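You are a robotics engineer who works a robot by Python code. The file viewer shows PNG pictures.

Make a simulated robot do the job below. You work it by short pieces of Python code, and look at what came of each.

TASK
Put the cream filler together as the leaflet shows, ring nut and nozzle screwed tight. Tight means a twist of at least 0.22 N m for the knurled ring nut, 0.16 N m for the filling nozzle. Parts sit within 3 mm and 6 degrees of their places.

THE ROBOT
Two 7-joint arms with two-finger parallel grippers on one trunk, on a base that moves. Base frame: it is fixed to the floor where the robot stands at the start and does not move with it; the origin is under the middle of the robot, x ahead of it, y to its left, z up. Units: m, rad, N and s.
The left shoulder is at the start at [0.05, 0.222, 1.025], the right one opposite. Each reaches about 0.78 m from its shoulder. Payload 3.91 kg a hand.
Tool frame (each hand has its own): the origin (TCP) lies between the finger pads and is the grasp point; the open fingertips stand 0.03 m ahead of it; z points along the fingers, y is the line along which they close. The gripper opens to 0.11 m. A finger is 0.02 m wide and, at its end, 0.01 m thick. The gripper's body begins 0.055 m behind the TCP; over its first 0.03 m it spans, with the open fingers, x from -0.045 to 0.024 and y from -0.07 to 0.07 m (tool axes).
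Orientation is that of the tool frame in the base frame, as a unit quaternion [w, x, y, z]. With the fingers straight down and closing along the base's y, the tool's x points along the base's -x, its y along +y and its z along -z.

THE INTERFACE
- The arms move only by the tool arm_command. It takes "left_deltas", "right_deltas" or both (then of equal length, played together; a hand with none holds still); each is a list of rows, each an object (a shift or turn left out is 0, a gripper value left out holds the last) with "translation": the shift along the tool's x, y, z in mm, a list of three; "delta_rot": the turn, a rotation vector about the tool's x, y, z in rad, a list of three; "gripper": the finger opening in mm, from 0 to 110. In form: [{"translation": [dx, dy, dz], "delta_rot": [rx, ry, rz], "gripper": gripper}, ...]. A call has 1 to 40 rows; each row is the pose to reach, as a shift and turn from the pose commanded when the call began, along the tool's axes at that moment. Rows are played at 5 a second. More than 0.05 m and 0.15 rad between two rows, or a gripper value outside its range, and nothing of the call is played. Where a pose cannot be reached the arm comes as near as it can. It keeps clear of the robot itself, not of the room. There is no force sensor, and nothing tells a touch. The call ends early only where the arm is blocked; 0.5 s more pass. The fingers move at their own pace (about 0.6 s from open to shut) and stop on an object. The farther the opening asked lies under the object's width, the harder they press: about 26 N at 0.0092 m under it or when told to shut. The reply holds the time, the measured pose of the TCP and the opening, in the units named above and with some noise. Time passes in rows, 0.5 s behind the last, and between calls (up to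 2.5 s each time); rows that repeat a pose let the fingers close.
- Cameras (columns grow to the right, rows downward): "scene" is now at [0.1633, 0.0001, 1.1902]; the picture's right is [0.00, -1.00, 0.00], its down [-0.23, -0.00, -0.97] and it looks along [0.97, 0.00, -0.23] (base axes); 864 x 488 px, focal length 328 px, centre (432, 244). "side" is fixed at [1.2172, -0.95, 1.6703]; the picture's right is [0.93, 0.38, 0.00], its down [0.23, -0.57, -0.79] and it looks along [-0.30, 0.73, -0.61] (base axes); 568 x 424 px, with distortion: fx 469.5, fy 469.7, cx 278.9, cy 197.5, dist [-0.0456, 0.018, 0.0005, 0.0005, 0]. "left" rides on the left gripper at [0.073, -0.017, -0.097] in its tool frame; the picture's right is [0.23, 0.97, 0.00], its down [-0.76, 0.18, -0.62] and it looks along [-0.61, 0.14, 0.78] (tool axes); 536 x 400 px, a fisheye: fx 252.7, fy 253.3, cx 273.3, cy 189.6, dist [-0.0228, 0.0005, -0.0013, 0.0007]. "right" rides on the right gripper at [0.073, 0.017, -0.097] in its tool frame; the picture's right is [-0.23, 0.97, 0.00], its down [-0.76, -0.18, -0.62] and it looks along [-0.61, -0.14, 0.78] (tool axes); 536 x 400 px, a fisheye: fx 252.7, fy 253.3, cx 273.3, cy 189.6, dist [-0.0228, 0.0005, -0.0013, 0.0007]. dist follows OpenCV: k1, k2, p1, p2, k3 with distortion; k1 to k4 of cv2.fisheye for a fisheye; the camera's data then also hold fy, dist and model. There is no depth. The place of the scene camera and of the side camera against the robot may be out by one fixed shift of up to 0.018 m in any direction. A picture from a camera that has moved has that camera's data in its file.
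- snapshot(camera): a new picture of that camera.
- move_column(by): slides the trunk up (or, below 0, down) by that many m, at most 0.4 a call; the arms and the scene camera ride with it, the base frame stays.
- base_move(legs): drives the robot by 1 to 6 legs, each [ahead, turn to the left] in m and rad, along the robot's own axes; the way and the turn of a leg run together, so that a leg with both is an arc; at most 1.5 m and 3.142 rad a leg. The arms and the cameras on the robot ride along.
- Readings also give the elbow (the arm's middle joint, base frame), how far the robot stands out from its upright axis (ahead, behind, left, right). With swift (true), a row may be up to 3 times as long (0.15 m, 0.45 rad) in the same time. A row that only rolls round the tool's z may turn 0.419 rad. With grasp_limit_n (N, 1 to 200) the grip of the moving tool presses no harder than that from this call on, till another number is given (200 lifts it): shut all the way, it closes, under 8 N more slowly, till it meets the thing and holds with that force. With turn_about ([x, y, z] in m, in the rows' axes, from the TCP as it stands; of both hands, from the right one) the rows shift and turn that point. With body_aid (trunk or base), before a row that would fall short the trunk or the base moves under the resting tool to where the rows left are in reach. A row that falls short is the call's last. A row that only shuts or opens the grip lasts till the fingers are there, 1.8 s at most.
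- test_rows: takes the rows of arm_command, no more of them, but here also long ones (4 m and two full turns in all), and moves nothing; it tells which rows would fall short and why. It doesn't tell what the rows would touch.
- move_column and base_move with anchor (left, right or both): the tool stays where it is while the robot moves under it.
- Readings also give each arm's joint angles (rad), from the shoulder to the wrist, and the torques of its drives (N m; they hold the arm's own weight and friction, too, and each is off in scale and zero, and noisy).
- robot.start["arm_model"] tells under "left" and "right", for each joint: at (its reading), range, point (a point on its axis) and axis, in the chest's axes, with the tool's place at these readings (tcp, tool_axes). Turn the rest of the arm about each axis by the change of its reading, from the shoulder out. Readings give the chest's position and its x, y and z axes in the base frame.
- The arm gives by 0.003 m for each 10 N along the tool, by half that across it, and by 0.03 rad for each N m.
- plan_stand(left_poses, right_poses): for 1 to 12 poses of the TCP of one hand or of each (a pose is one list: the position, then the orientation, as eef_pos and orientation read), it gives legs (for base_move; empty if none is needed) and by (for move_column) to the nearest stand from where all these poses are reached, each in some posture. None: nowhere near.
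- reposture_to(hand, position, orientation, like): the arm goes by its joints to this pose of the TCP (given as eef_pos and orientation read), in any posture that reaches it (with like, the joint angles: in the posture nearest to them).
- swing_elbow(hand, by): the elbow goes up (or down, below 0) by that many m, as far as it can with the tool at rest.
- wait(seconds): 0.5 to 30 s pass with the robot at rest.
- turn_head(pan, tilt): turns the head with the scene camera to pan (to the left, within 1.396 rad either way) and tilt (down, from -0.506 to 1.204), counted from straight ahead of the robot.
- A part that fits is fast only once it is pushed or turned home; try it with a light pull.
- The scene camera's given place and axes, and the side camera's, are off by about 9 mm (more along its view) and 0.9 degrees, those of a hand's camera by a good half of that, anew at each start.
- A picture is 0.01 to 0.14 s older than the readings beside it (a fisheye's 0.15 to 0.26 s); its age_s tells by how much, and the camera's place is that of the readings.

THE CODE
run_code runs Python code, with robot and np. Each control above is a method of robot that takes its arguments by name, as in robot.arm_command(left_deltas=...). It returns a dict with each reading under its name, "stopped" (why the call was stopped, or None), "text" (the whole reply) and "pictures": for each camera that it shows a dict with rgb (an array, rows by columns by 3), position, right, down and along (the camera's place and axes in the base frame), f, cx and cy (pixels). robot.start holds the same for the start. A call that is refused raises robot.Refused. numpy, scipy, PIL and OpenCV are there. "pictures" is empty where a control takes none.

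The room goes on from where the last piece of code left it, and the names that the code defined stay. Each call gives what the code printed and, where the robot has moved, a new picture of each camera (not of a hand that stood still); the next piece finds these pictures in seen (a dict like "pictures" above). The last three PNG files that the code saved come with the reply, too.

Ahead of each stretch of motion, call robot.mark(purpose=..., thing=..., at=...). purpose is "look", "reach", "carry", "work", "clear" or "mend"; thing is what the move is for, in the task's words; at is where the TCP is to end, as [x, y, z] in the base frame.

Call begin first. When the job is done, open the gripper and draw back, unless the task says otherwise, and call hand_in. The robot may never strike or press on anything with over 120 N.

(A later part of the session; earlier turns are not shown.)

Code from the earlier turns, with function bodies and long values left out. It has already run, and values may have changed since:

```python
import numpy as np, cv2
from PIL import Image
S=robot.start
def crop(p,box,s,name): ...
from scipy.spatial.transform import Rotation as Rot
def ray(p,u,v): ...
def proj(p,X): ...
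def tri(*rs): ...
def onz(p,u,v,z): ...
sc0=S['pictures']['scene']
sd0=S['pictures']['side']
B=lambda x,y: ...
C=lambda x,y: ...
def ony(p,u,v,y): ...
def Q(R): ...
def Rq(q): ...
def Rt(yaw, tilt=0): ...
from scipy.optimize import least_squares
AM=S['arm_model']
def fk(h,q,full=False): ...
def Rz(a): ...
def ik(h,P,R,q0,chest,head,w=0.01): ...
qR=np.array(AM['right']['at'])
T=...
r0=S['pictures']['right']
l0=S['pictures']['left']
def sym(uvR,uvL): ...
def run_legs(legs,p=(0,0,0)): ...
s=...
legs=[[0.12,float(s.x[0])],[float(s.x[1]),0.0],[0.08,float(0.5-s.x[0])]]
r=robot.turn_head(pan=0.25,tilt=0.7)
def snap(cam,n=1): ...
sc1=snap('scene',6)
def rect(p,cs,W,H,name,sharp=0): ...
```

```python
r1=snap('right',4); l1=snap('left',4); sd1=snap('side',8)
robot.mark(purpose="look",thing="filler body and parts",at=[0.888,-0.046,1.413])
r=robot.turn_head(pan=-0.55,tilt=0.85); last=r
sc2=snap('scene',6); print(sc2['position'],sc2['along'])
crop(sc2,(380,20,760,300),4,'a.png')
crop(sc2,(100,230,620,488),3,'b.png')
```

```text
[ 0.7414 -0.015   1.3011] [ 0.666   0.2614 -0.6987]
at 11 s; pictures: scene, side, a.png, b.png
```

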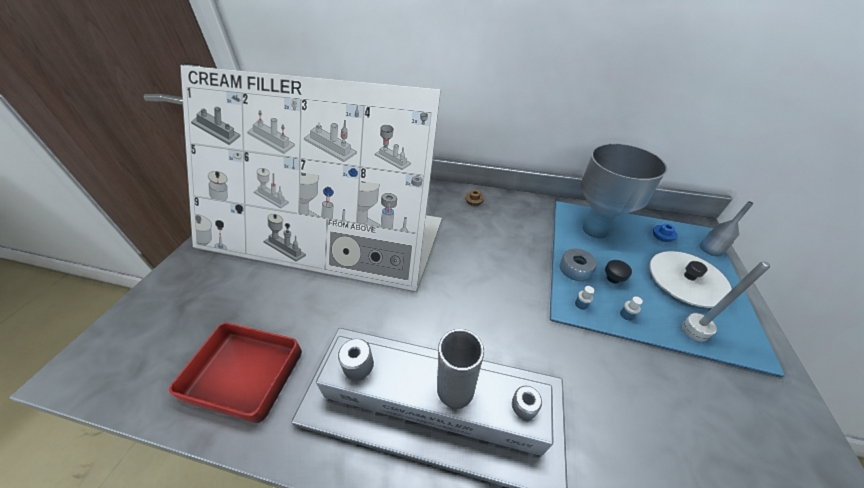

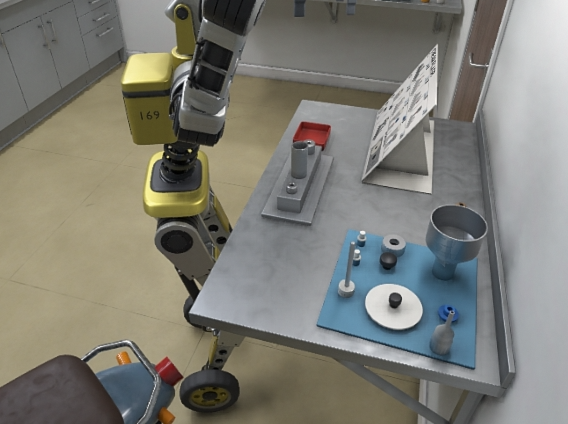

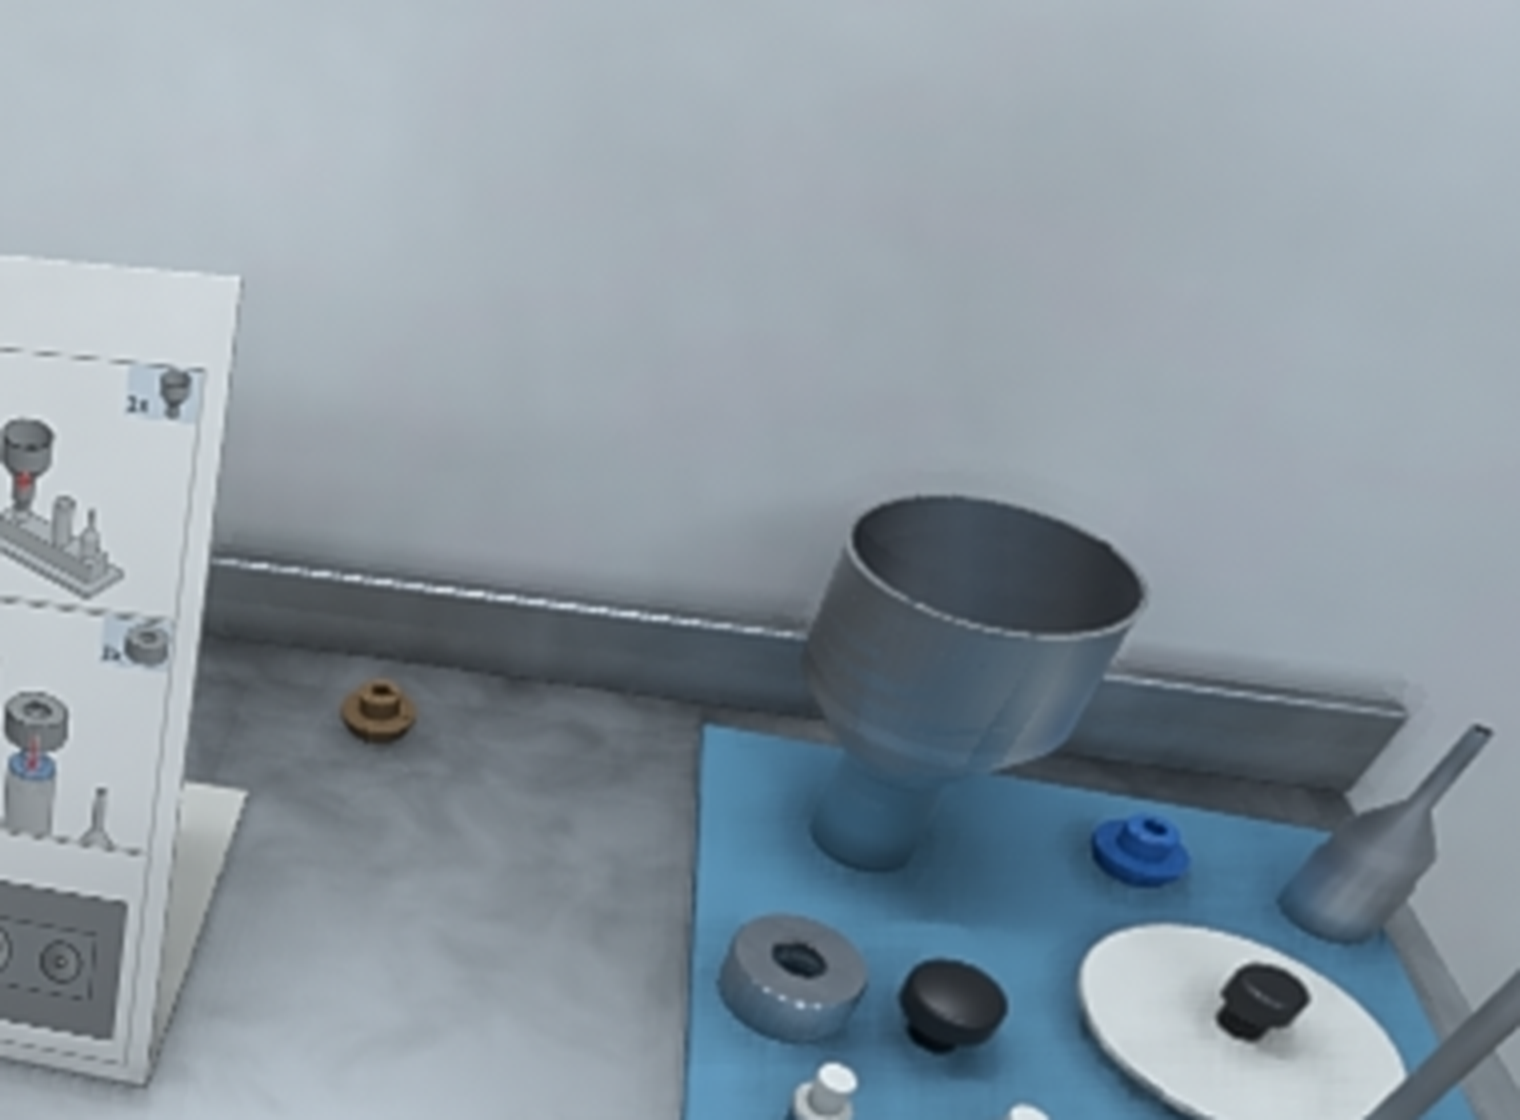

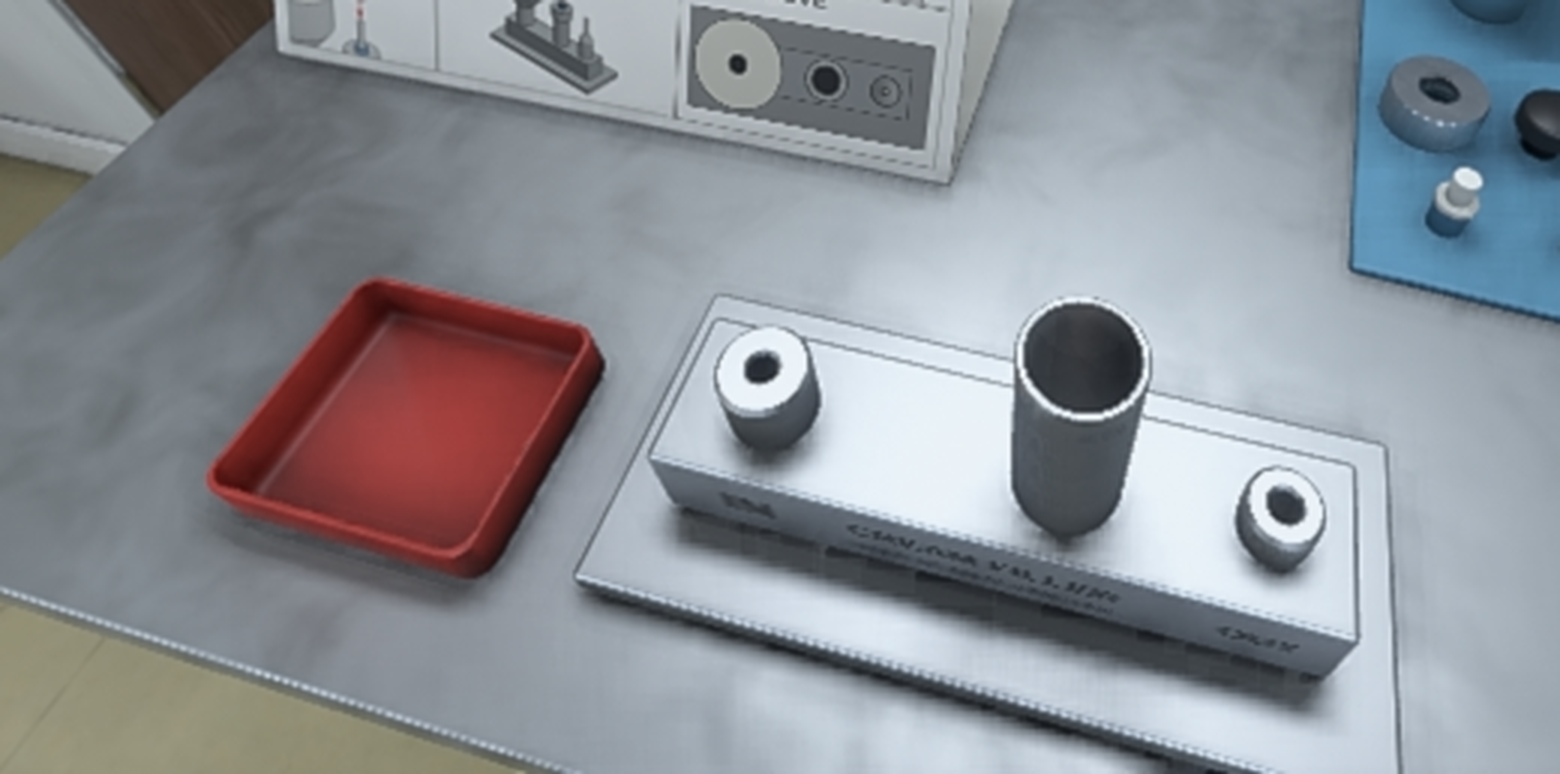

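```python
from PIL import ImageDraw
def show(p,box,s,name,pts=None,curves=None,grid=10,gam=1.0):
    a=p['rgb']
    if gam!=1: a=(255*(a/255.)**gam).astype(np.uint8)
    im=Image.fromarray(a).crop(box); im=im.resize((int(im.width*s),int(im.height*s)),Image.BICUBIC)
    d=ImageDraw.Draw(im); f=lambda u,v:((u-box[0]+.5)*s,(v-box[1]+.5)*s)
    if grid:
        for u in range(-(-box[0]//grid)*grid,box[2],grid):
            x,_=f(u,0); d.line([(x,0),(x,8)],fill=(255,255,0)); d.text((x+2,8),str(u),fill=(255,255,0))
        for v in range(-(-box[1]//grid)*grid,box[3],grid):
            _,y=f(0,v); d.line([(0,y),(8,y)],fill=(255,255,0)); d.text((10,y-5),str(v),fill=(255,255,0))
    for c in (curves or []):
        for u,v in c:
            x,y=f(u,v); d.ellipse([x-1,y-1,x+1,y+1],fill=(255,0,0))
    for u,v in (pts if pts is not None else []):
        x,y=f(u,v); d.line([(x-5,y),(x+5,y)],fill=(0,255,0)); d.line([(x,y-5),(x,y+5)],fill=(0,255,0))
    im.save(name)
show(sc2,(540,130,800,390),5,'a.png')
show(r1,(110,0,430,230),5,'b.png')
show(sd1,(250,110,510,380),5,'c.png')
```

```text
at 11 s; pictures: a.png, b.png, c.png
```

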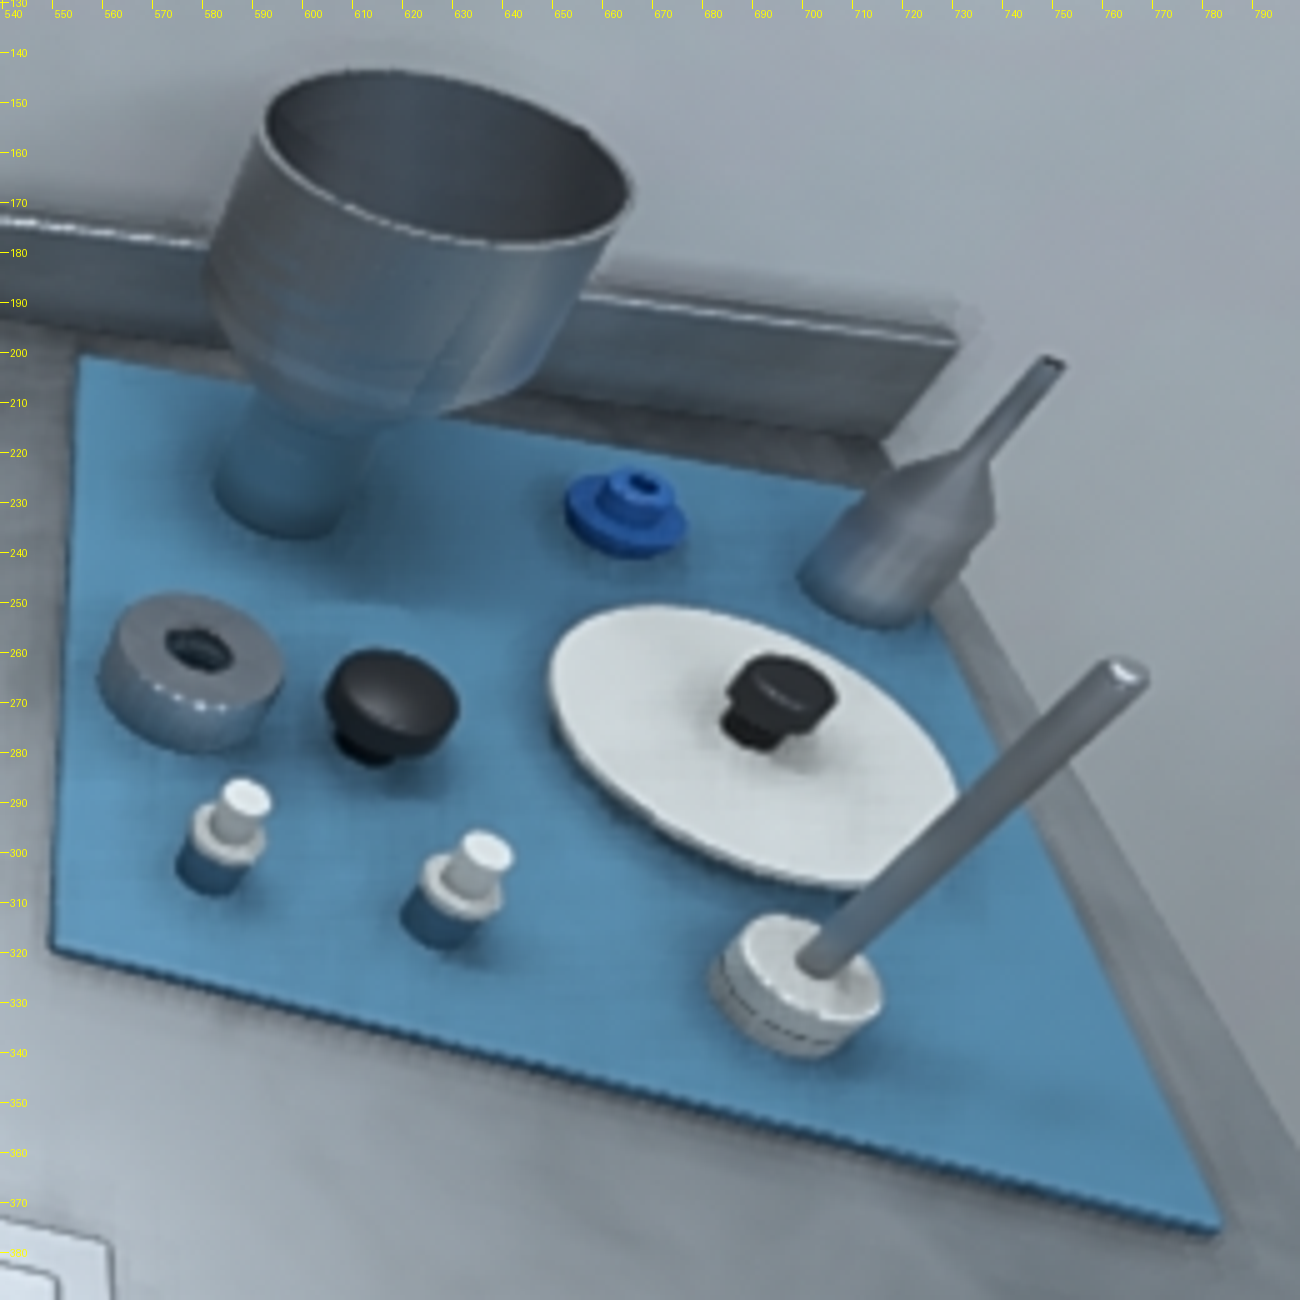

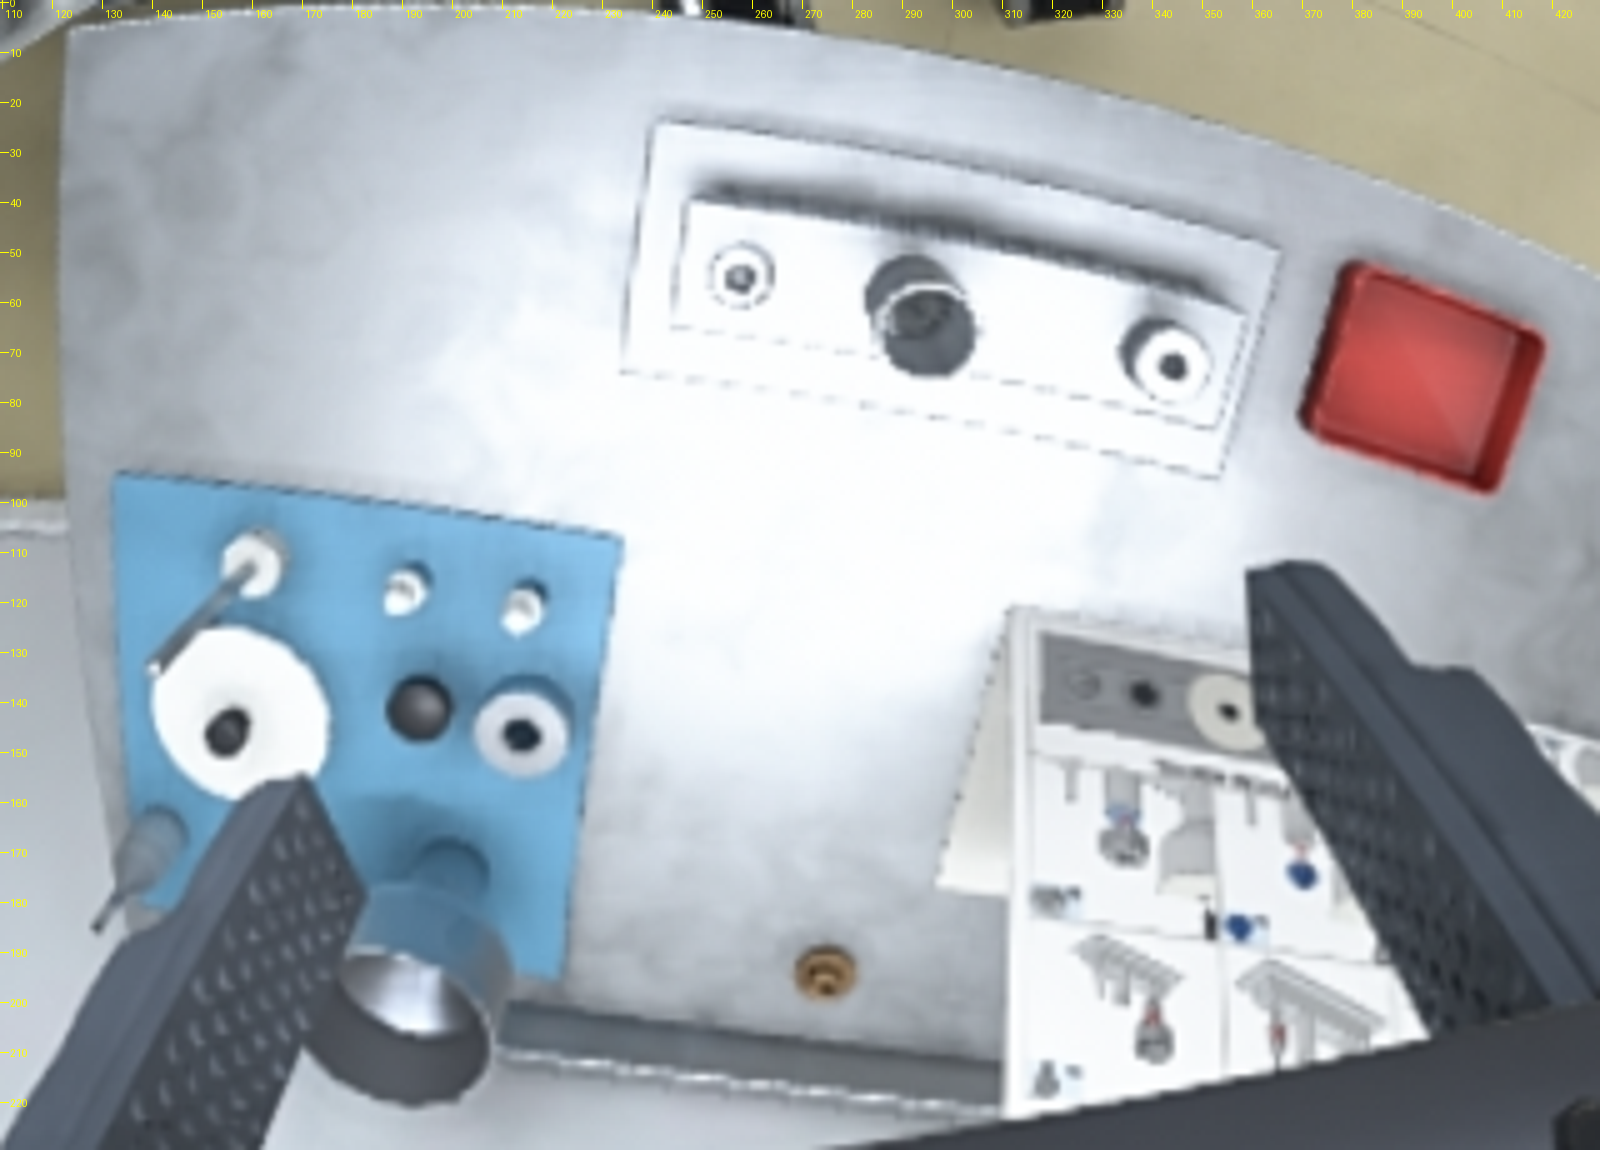

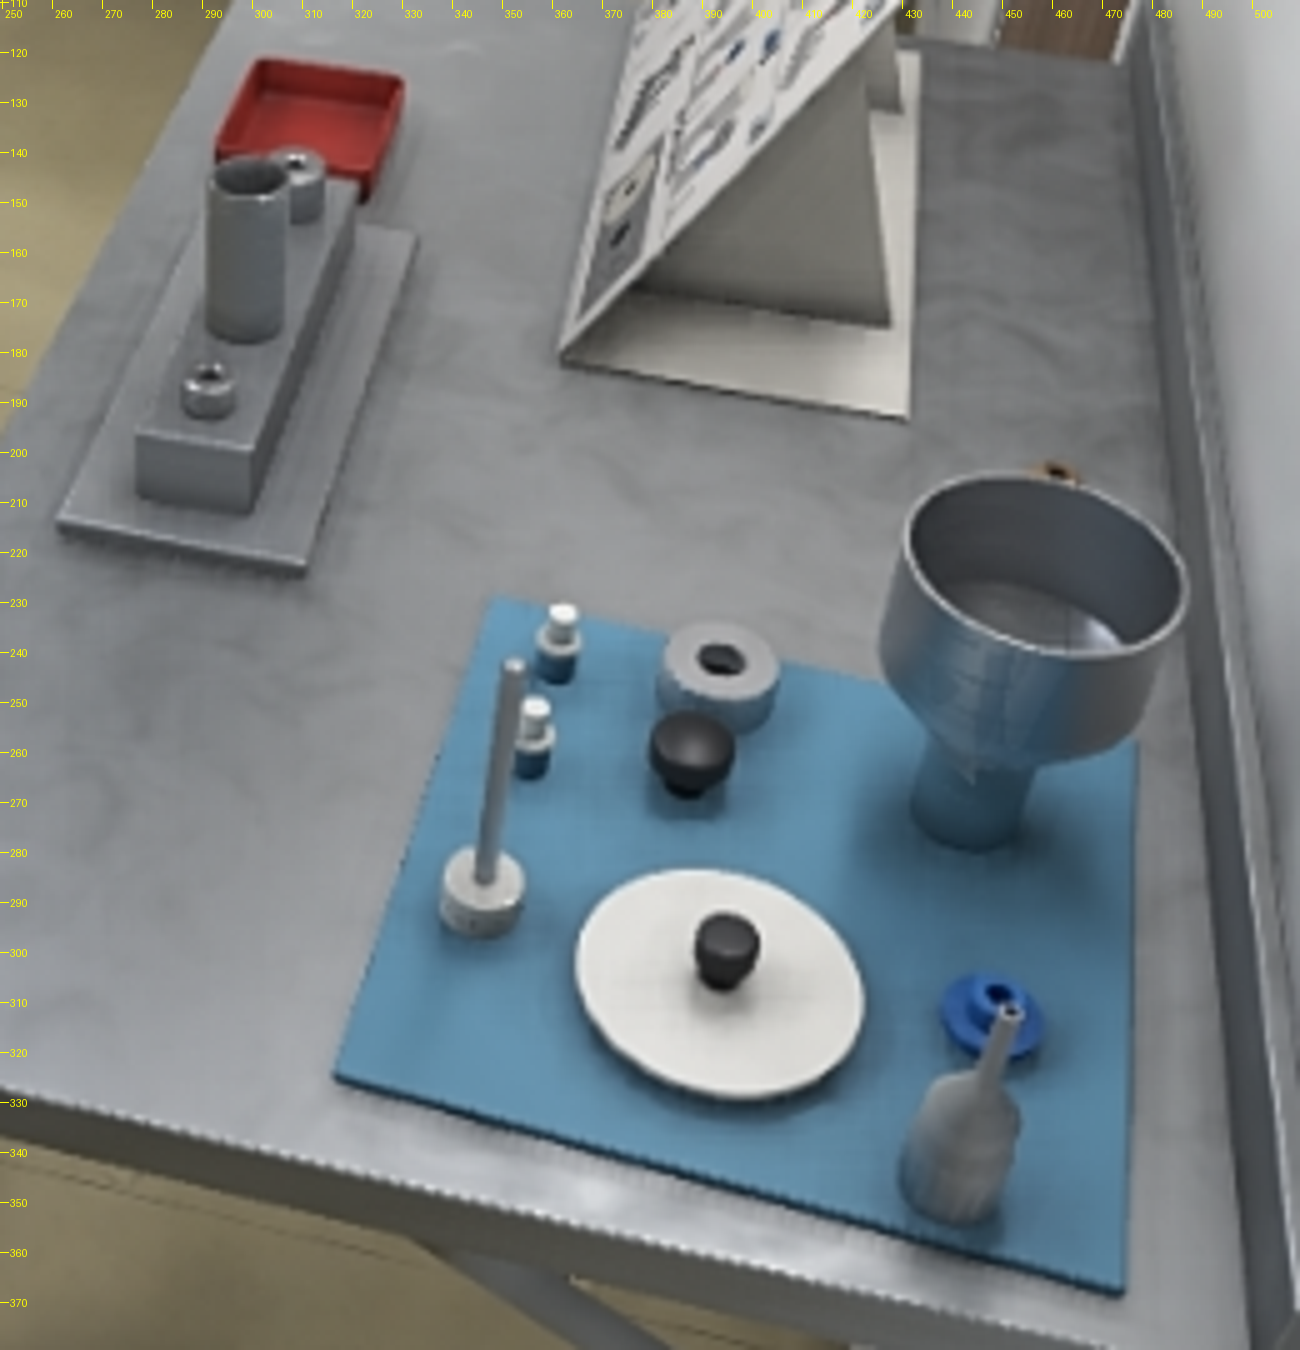

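```python
show(sc2,(235,85,370,170),11,'a.png')
show(sc2,(285,315,575,488),5,'b.png')
show(sc0,(335,195,565,325),6,'c.png')
```

```text
at 11 s; pictures: a.png, b.png, c.png
```

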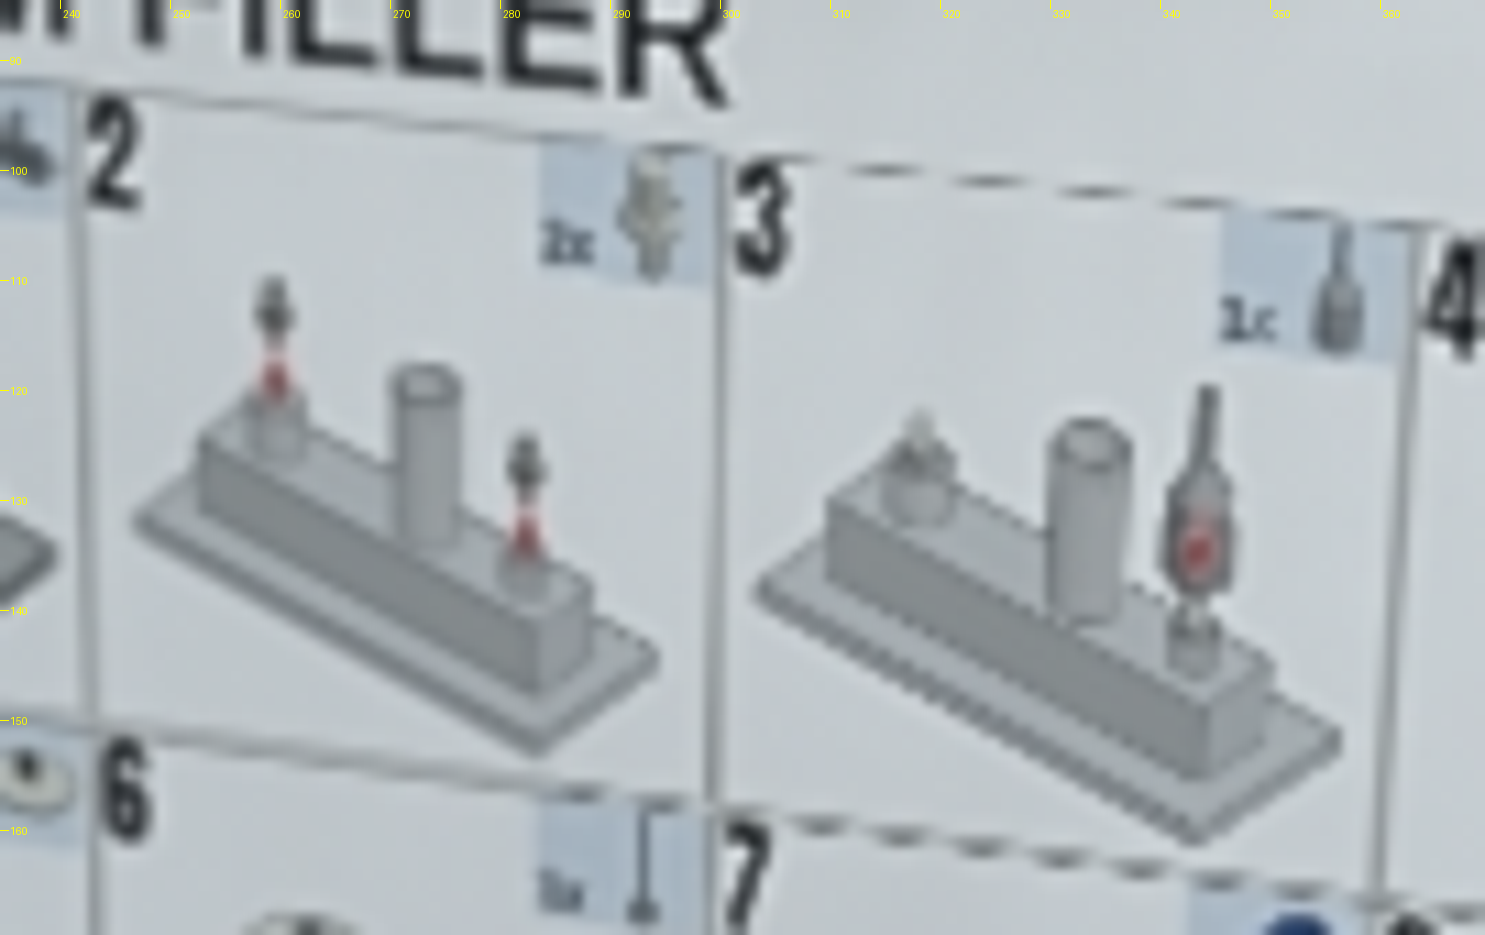

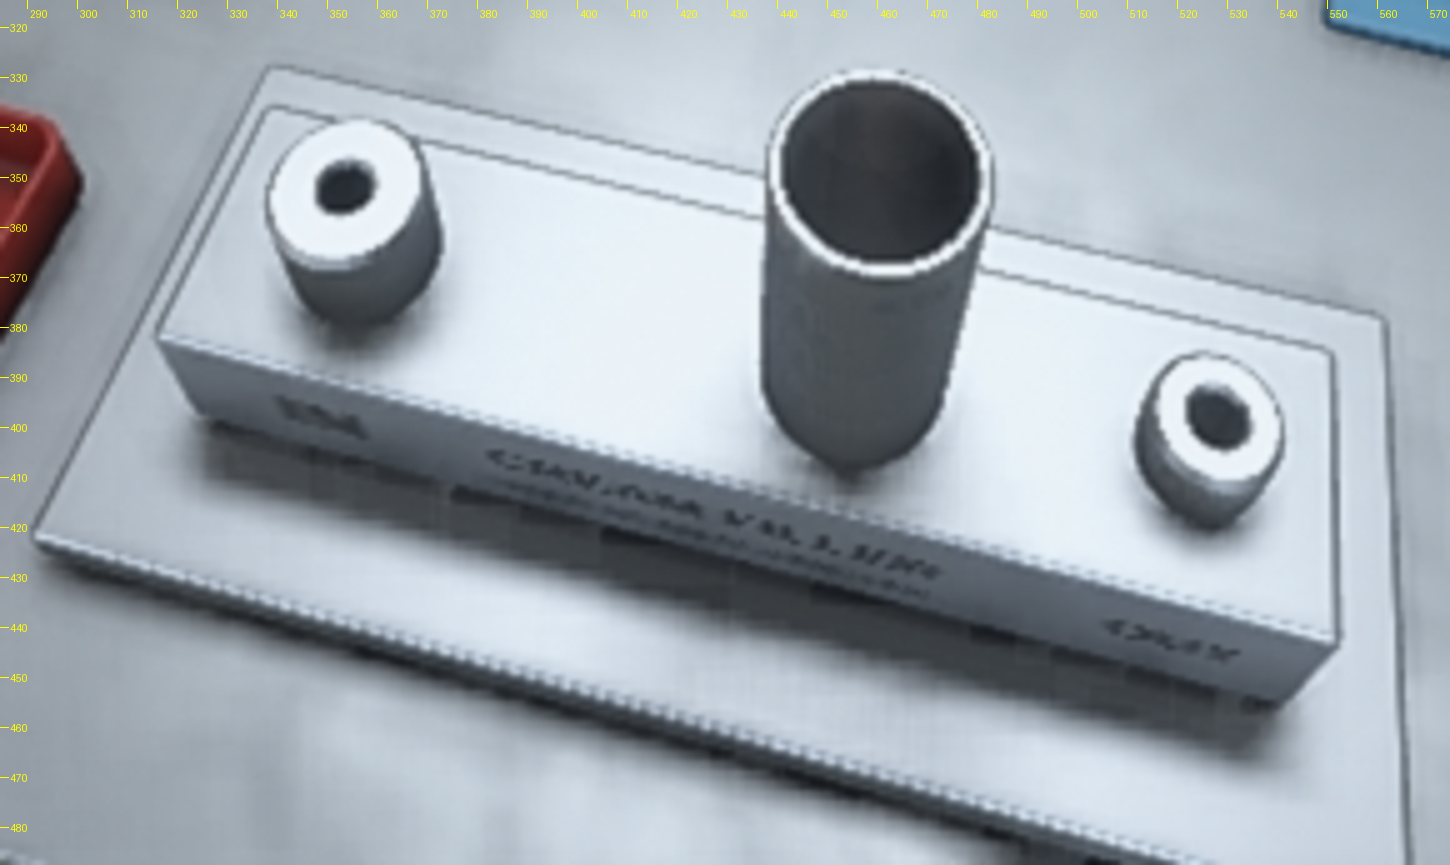

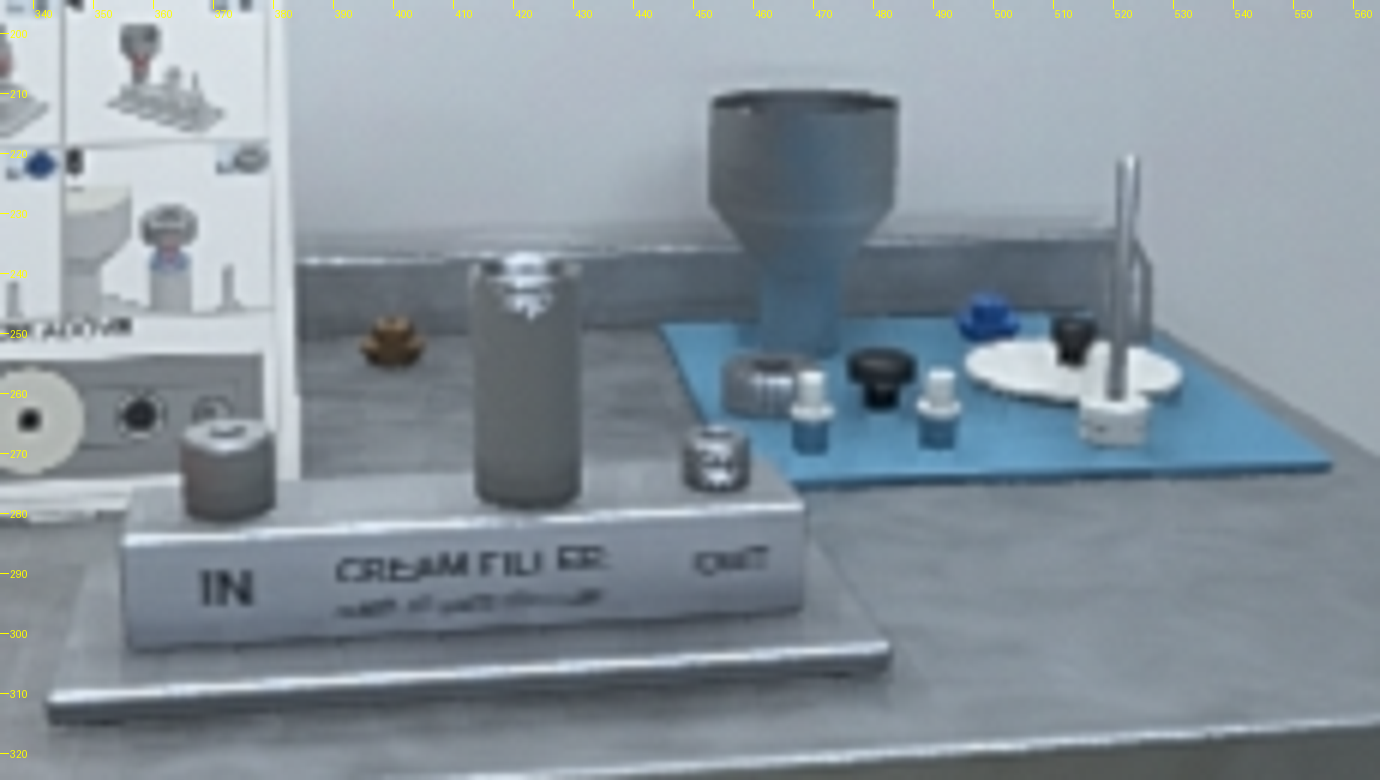

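```python
VIEWS={'sc0':('scene',sc0),'sc1':('scene',sc1),'sc2':('scene',sc2),'sd1':('side',sd1),'r1':('right',r1)}
OBS=[]
def addobs(v,org,s,d,sig=0.5):
    for k,(X,Y) in d.items(): OBS.append((v,k,np.array([org[0]+X/s-.5,org[1]+Y/s-.5]),sig))
addobs('sc2',(540,130),5,dict(matBL=(81,356),matFL=(52,944),matFR=(1220,1230),v1=(247,798),v2=(487,852),nut=(199,649),rod=(1124,674),blue=(644,485),noz=(1053,364),lid=(783,683)))
addobs('sc2',(285,315),5,dict(IN=(345,187),OUT=(1218,418),bar=(880,171),pBL=(270,66),pBR=(1385,317),pFL=(34,537),bBL=(267,106),bBR=(1333,351),bFL=(159,333),bFR=(1338,641)))
addobs('sc2',(380,20),4,dict(brown=(381,690)))
addobs('r1',(110,0),5,dict(matFR=(115,472),matFL=(623,539),matBL=(561,980),v1=(519,617),v2=(399,597),nut=(521,735),rod=(153,668),noz=(97,928),lid=(226,737),IN=(1173,367),OUT=(740,278),bar=(929,333),pFR=(654,121),pFL=(1283,249),pBL=(1219,477),pBR=(622,371),bFR=(690,200),bBR=(672,325),bBL=(1213,429),bFL=(1247,314),brown=(826,983)))
addobs('sd1',(250,110),5,dict(matFL=(492,597),matFR=(335,1074),matBL=(1138,742),v1=(563,613),v2=(536,708),nut=(721,659),rod=(514,665),blue=(998,994),noz=(1010,1012),lid=(728,932),IN=(296,163),OUT=(209,374),bar=(251,176),pFR=(57,520),pBR=(304,567),pBL=(418,235),bFR=(137,432),bBR=(252,447),brown=(1055,470)))
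addobs('sc0',(335,195),6,dict(matBL=(660,325),matFR=(1332,463),v1=(812,374),v2=(941,372),rod=(1128,158),IN=(228,432),OUT=(716,433),bar=(526,266),pFL=(48,699),pFR=(890,647),bFL=(123,539),bFR=(804,504),blue=(990,297),brown=(393,319),lid=(1075,320)))
addobs('sc1',(370,330),5,dict(IN=(417,231),bar=(1019,441),pBL=(340,75),pFL=(42,452),bBL=(347,121),bFL=(203,306)))
def corr(p,c,dv=None):
    Rm=np.array([p['right'],p['down'],p['along']],float).T
    U,_,Vt=np.linalg.svd(Rm); Rm=U@Vt
    pos=np.array(p['position'])+Rm@c[3:6]+(c[6:9] if len(c)>6 else 0)
    Rn=Rm@Rot.from_rotvec(c[:3]).as_matrix()
    if dv is not None: pos=pos+dv[3:]; Rn=Rot.from_rotvec(dv[:3]).as_matrix()@Rn
    q=dict(p); q.update(position=pos,right=Rn[:,0],down=Rn[:,1],along=Rn[:,2]); return q
PRI={'scene':np.r_[[.012]*3,[.006]*3,[.008]*3],'side':np.r_[[.015]*3,[.012]*3],'right':np.r_[[.007]*3,[.004]*3],'left':np.r_[[.007]*3,[.004]*3]}
CAL={k:np.zeros(len(v)) for k,v in PRI.items()}
PTS={}; DV={}
VS={'sc0':np.r_[[.002]*3,[.002]*3]}
LEVEL=[['matBL','matFL','matFR'],['pBL','pBR','pFL','pFR'],['bBL','bBR','bFL','bFR'],['v1','v2']]
EXTRA=[]
def BA(verbose=True):
    global COV
    names=sorted({o[1] for o in OBS}); vs=list(VIEWS)
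    for n in names:
        if n not in PTS: PTS[n]=tri(*[ray(corr(VIEWS[o[0]][1],CAL[VIEWS[o[0]][0]]),*o[2]) for o in OBS if o[1]==n])[0]
    cams=list(PRI)
    x0=np.concatenate([CAL[c] for c in cams]+[DV.get(v,np.zeros(6)) for v in vs]+[PTS[n] for n in names])
    def unp(x):
        i=0;cal={};dv={}
        for c in cams: cal[c]=x[i:i+len(PRI[c])];i+=len(PRI[c])
        for v in vs: dv[v]=x[i:i+6];i+=6
        return cal,dv,dict(zip(names,x[i:].reshape(-1,3)))
    byv={v:[o for o in OBS if o[0]==v] for v in vs}
    def f(x):
        cal,dv,P=unp(x);res=[]
        for v in vs:
            if not byv[v]: continue
            p=corr(VIEWS[v][1],cal[VIEWS[v][0]],dv[v])
            res.append(((proj(p,[P[o[1]] for o in byv[v]])-[o[2] for o in byv[v]])/np.array([o[3] for o in byv[v]])[:,None]).ravel())
        for c in cams: res.append(cal[c]/PRI[c])
        for v in vs: res.append(dv[v]/VS.get(v,np.r_[[.001]*3,[.0005]*3]))
        for g in LEVEL:
            z=np.array([P[n][2] for n in g]); res.append((z-z.mean())/.0003)
        for e in EXTRA: res.append(np.atleast_1d(e(cal,dv,P)))
        return np.concatenate(res)
    s=least_squares(f,x0,x_scale=0.001,loss='soft_l1',f_scale=1.5)
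    cal,dv,P=unp(s.x);CAL.update(cal);DV.update(dv);PTS.update(P)
    COV=np.linalg.inv(s.jac.T@s.jac); sd=unp(np.sqrt(np.diag(COV)))
    if verbose:
        for c in cams: print(c,CAL[c],'sd',sd[0][c])
        for v in vs:
            if not byv[v]: continue
            p=corr(VIEWS[v][1],cal[VIEWS[v][0]],dv[v]); e=proj(p,[P[o[1]] for o in byv[v]])-[o[2] for o in byv[v]]
            print(v,'rms %.2f'%np.sqrt((e**2).mean()),'dv',dv[v],[(o[1],np.round(x,1).tolist()) for o,x in zip(byv[v],e) if np.hypot(*x)>1.0])
        for n in names: print(n,P[n],np.round(sd[2][n]*1000,1))
def V(v): return corr(VIEWS[v][1],CAL[VIEWS[v][0]],DV.get(v))
BA()
```

```text
scene [-0.0028  0.0201  0.0093  0.0025 -0.     -0.0064  0.0024 -0.0054  0.0035] sd [0.0029 0.004  0.003  0.0026 0.004  0.0035 0.0045 0.0047 0.0059]
side [-0.0137  0.0006 -0.0063  0.0013  0.0049  0.0045] sd [0.004  0.0046 0.0038 0.0059 0.006  0.0076]
right [ 0.0008  0.0068  0.0009  0.0013 -0.0004 -0.0001] sd [0.0042 0.0047 0.0036 0.0037 0.0036 0.0036]
left [-0.  0. -0. -0. -0. -0.] sd [0.007 0.007 0.007 0.004 0.004 0.004]
sc0 rms 0.19 dv [-0.      0.0003  0.0002 -0.0003 -0.0001  0.0001] []
sc1 rms 0.17 dv [-0.0002  0.0001 -0.      0.     -0.0001 -0.0001] []
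sc2 rms 0.13 dv [ 0.0001 -0.0002 -0.0001  0.      0.0001  0.0001] []
sd1 rms 0.19 dv [-0. -0.  0.  0.  0. -0.] []
r1 rms 0.28 dv [ 0.0001  0.      0.0001 -0.      0.     -0.    ] []
IN [0.8749 0.114  0.9725] [4.1 4.4 4.6]
OUT [ 0.8964 -0.0742  0.963 ] [4.  4.2 4.6]
bBL [0.8987 0.1548 0.9428] [4.2 4.6 4.6]
bBR [ 0.9287 -0.0987  0.9429] [4.1 4.2 4.6]
bFL [0.8412 0.1477 0.9428] [4.2 4.5 4.6]
bFR [ 0.8706 -0.1057  0.9427] [4.  4.2 4.6]
bar [ 0.8874 -0.0001  1.0328] [4.  4.2 4.4]
blue [ 1.3117 -0.2759  0.9162] [5.3 5.  4.9]
brown [1.3001 0.0838 0.9091] [5.4 5.  5. ]
lid [ 1.2054 -0.2966  0.9281] [4.8 4.8 4.7]
matBL [ 1.3582 -0.0791  0.8896] [5.6 4.9 4.8]
matFL [ 1.0563 -0.0982  0.8897] [4.4 4.4 4.8]
matFR [ 1.0744 -0.3937  0.8896] [4.5 4.9 4.8]
noz [ 1.3066 -0.3548  0.9963] [5.2 5.1 4.6]
nut [ 1.1701 -0.1274  0.9155] [4.7 4.6 4.8]
pBL [0.9298 0.1839 0.8968] [4.3 4.7 4.7]
pBR [ 0.9659 -0.1198  0.8968] [4.2 4.3 4.7]
pFL [0.8039 0.1686 0.8968] [4.2 4.6 4.7]
pFR [ 0.8398 -0.1347  0.8968] [4.1 4.3 4.7]
rod [ 1.1047 -0.2929  1.0356] [4.4 4.6 4.3]
v1 [ 1.097  -0.1393  0.9292] [4.5 4.4 4.7]
v2 [ 1.1009 -0.2038  0.9291] [4.5 4.5 4.7]
at 11 s; pictures: none, as the robot has not moved
```

```python
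def pose(r,h='right'): return np.array(r[h+'_eef_pos']),Rq(r[h+'_orientation'])
# nominal camera in tool frame
def cam_in_tool(p,P,R):
    q=dict(p); q.update(position=R.T@(np.array(p['position'])-P),right=R.T@p['right'],down=R.T@p['down'],along=R.T@p['along']); return q
ct=cam_in_tool(r1,*pose(last)); print({k:ct[k] for k in ('position','right','down','along')})
ct0=cam_in_tool(r0,*pose(S)); print({k:ct0[k] for k in ('position','right','down','along')})
g=0.1102/2
cur=[]
for sy in (1,-1):
    for sx in (1,-1):
        cur.append(proj(ct0,[[sx*.01,sy*g,z] for z in np.linspace(-.05,.03,30)]))
    cur.append(proj(ct0,[[x,sy*g,.03] for x in np.linspace(-.01,.01,10)]))
    cur.append(proj(ct0,[[.01,sy*(g+t),.03] for t in np.linspace(0,.01,6)]))
show(r0,(340,95,480,230),9,'a.png',curves=cur,gam=0.7)
show(r0,(80,140,210,265),9,'b.png',curves=cur,gam=0.7)
```

```text
{'position': array([ 0.0723,  0.016 , -0.0986]), 'right': array([-0.228 ,  0.9737,  0.0017]), 'down': array([-0.762 , -0.1774, -0.6227]), 'along': array([-0.606 , -0.1433,  0.7825])}
{'position': array([ 0.0719,  0.0146, -0.0952]), 'right': array([-0.2272,  0.9739, -0.0011]), 'down': array([-0.7617, -0.1784, -0.6228]), 'along': array([-0.6067, -0.1408,  0.7824])}
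at 11 s; pictures: a.png, b.png
```

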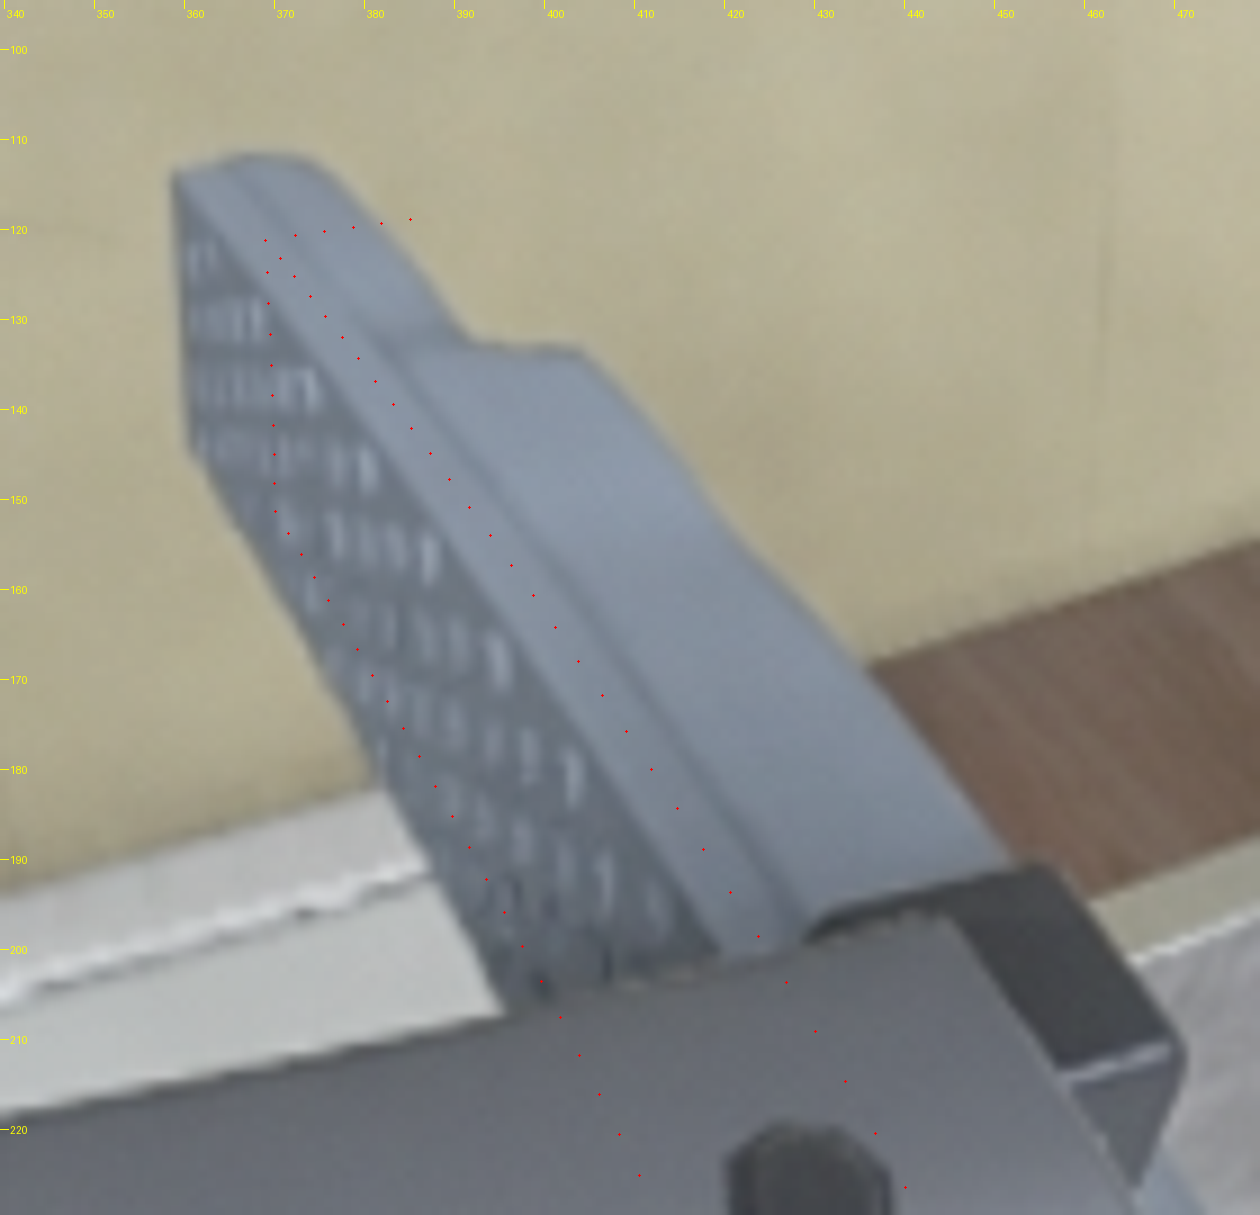

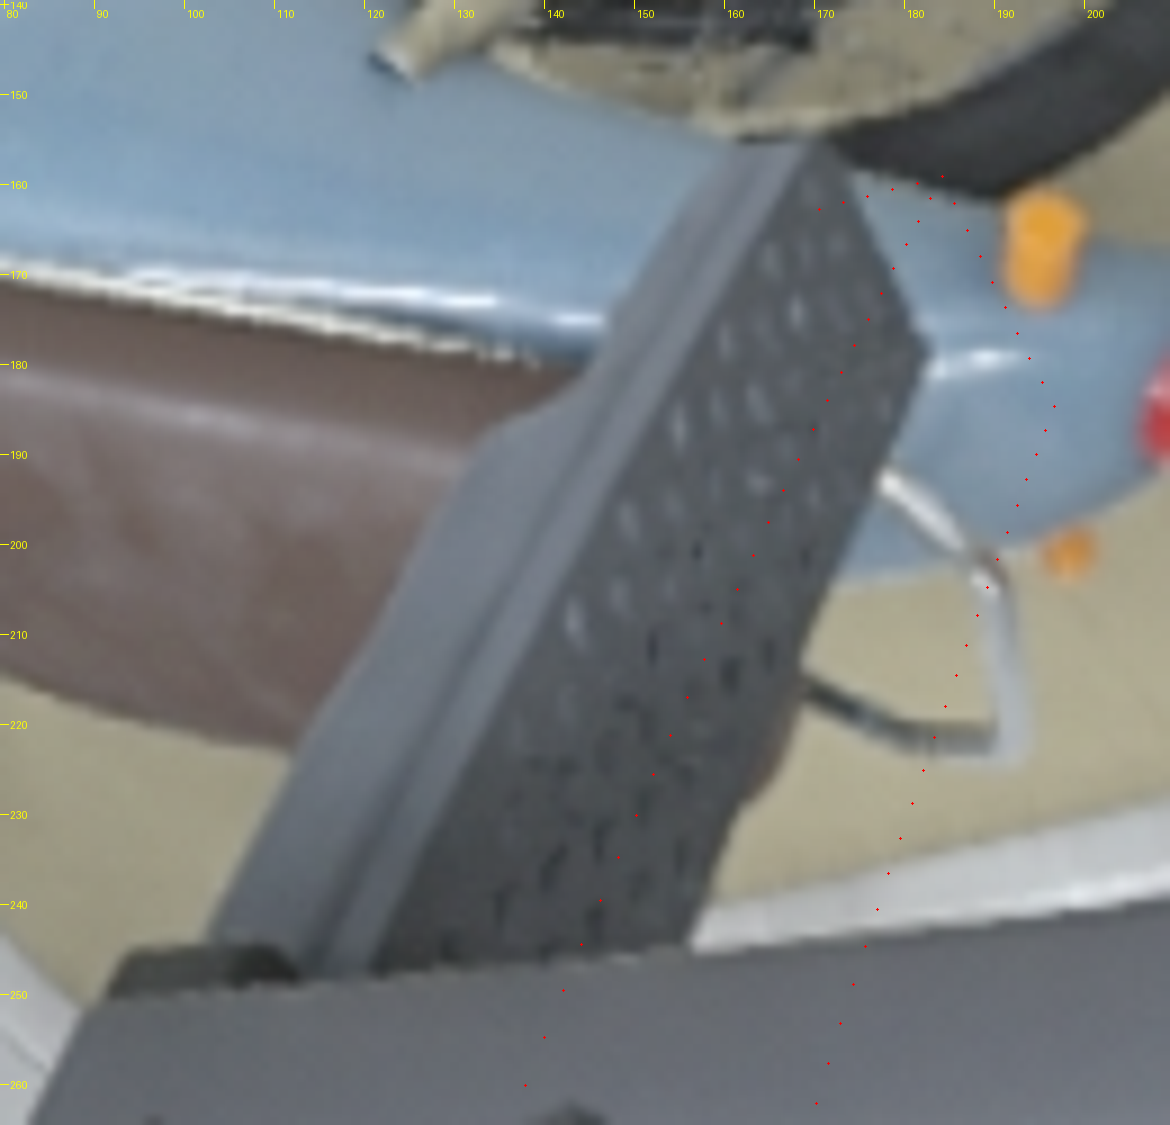

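```python
print(last['text'])
print(r1['position'],r1['along'],r1['pos_sd'])
for i in range(3):
    p=snap('right'); print(p['position'],p['along'],p['right'],p['age_s'])
def fkw(r,h='right'):
    Pc,Rc=fk(h,r[h+'_joint angles']); A=np.array(r['chest axes']).T
    return A@Pc+np.array(r['chest position']),A@Rc
print(fkw(last)[0],pose(last)[0]); print(fkw(S)[0],pose(S)[0])
CT=dict(ct0); CT['position']=np.array([0.073,0.017,-0.097])
Rc=np.array([(ct0[k]+ct[k])/2 for k in ('right','down','along')]); print(Rc)
CT.update(right=Rc[0],down=Rc[1],along=Rc[2])
A_=lambda X,Y:np.array([340+X/9-.5,95+Y/9-.5]); B_=lambda X,Y:np.array([80+X/9-.5,140+Y/9-.5])
g=0.055
FC=[([.01,g,.03],A_(171,172)),([-.01,g,.03],A_(188,452)),([.01,-g,.03],B_(812,136)),([-.01,-g,.03],B_(934,352))]
FE=[((.01,g),A_(720,955)),((-.01,g),A_(507,1013)),((.01,-g),B_(365,972)),((-.01,-g),B_(690,948))]
def fres(c,wx=0.01,zt=0.03):
    p=corr(CT,c); res=[]
    for X,uv in FC: res+=list((proj(p,[np.sign(X[0])*wx,X[1],zt])[0]-uv))
    for (x,y),uv in FE:
        o,d=ray(p,*uv); n=np.cross(d,[0,0,1]); n/=np.linalg.norm(n); res.append(np.dot(np.array([np.sign(x)*wx,y,0])-o,n)/0.11*253)
    return np.array(res)
print(fres(np.zeros(6)))
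s=least_squares(lambda c:np.r_[fres(c)/.5,c/PRI['right']],np.zeros(6),x_scale=1e-3);print(s.x,fres(s.x),np.sqrt(np.diag(np.linalg.inv(s.jac.T@s.jac))))
s2=least_squares(lambda c:np.r_[fres(c[:6],c[6],c[7])/.5,c[:6]/PRI['right'],(c[6]-.01)/.002,(c[7]-.03)/.002],np.r_[np.zeros(6),.01,.03],x_scale=1e-3);print(s2.x,fres(s2.x[:6],*s2.x[6:]),np.sqrt(np.diag(np.linalg.inv(s2.jac.T@s2.jac))))
```

```text
time_s: 10.6
left_eef_pos: [0.9072, 0.2758, 1.3305]
left_orientation: [0.0, -0.253, 0.967, 0.0]
left_finger_gap: 0.11
left_joint angles: [2.332, 0.48, -1.672, 1.241, -0.984, 2.014, -2.278]
left_joint torques: [9.38, -2.51, 2.84, -1.87, 0.06, 0.03, 0.09]
left_elbow: [0.6625, 0.3465, 1.3845]
right_eef_pos: [0.888, -0.0465, 1.4131]
right_orientation: [0.0, -0.253, 0.968, 0.001]
right_finger_gap: 0.1102
right_joint angles: [2.866, 0.445, -1.861, 1.438, 2.707, -2.014, 1.091]
right_joint torques: [4.39, -0.03, 3.07, -2.9, 0.0, 0.03, -0.05]
right_elbow: [0.8858, -0.2971, 1.4647]
trunk travel left (down, up): [-0.441, 0.041]
robot x, y, heading: [0.6127, -0.0706, 0.511]
stands out: [0.476, 0.293, 0.408, 0.403]
chest position: [0.6101, -0.072, 1.1992]
chest axes: [[0.873, 0.4878, 0.0], [-0.4878, 0.873, 0.0], [0.0, 0.0, 1.0]]
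head pan, tilt: [-0.136, 0.773]
cut short: leg 1
[ 0.8172 -0.0681  1.5117] [ 0.5982  0.1731 -0.7825] [0. 0. 0.]
[ 0.8172 -0.0681  1.5116] [ 0.5982  0.173  -0.7824] [-0.2776  0.9607  0.0003] 0.198
[ 0.8172 -0.0681  1.5116] [ 0.5982  0.173  -0.7824] [-0.2776  0.9607  0.0003] 0.198
[ 0.8172 -0.0681  1.5116] [ 0.5982  0.173  -0.7824] [-0.2776  0.9607  0.0003] 0.198
[ 0.8879 -0.0462  1.4147] [ 0.888  -0.0465  1.4131]
[ 0.2559 -0.1132  1.2402] [ 0.2547 -0.1123  1.2407]
[[-0.2276  0.9738  0.0003]
 [-0.7619 -0.1779 -0.6227]
 [-0.6064 -0.142   0.7825]]
[ 5.8996  8.7241  5.3593  7.4187 13.1589  5.2622 11.9343  6.3388 -1.984  -0.5688 19.3991 19.855 ]
[-0.0012  0.0084  0.0004  0.0045  0.003   0.0071] [ 0.1591 -0.5981  0.1529  0.042   0.3128 -1.0272 -0.1178  1.2244  0.3423 -0.9726 -0.3446  0.5582] [0.0037 0.004  0.0019 0.0006 0.0005 0.0003]
[0.0008 0.0074 0.0005 0.0047 0.0037 0.0066 0.0096 0.0293] [ 0.2052  0.0165  0.1664 -0.5493  0.603  -0.4419 -0.3449  0.8081  0.0436 -0.4542  0.1384 -0.212 ] [0.0038 0.0041 0.0019 0.0006 0.0012 0.0014 0.0001 0.0018]
at 11 s; pictures: none, as the robot has not moved
```

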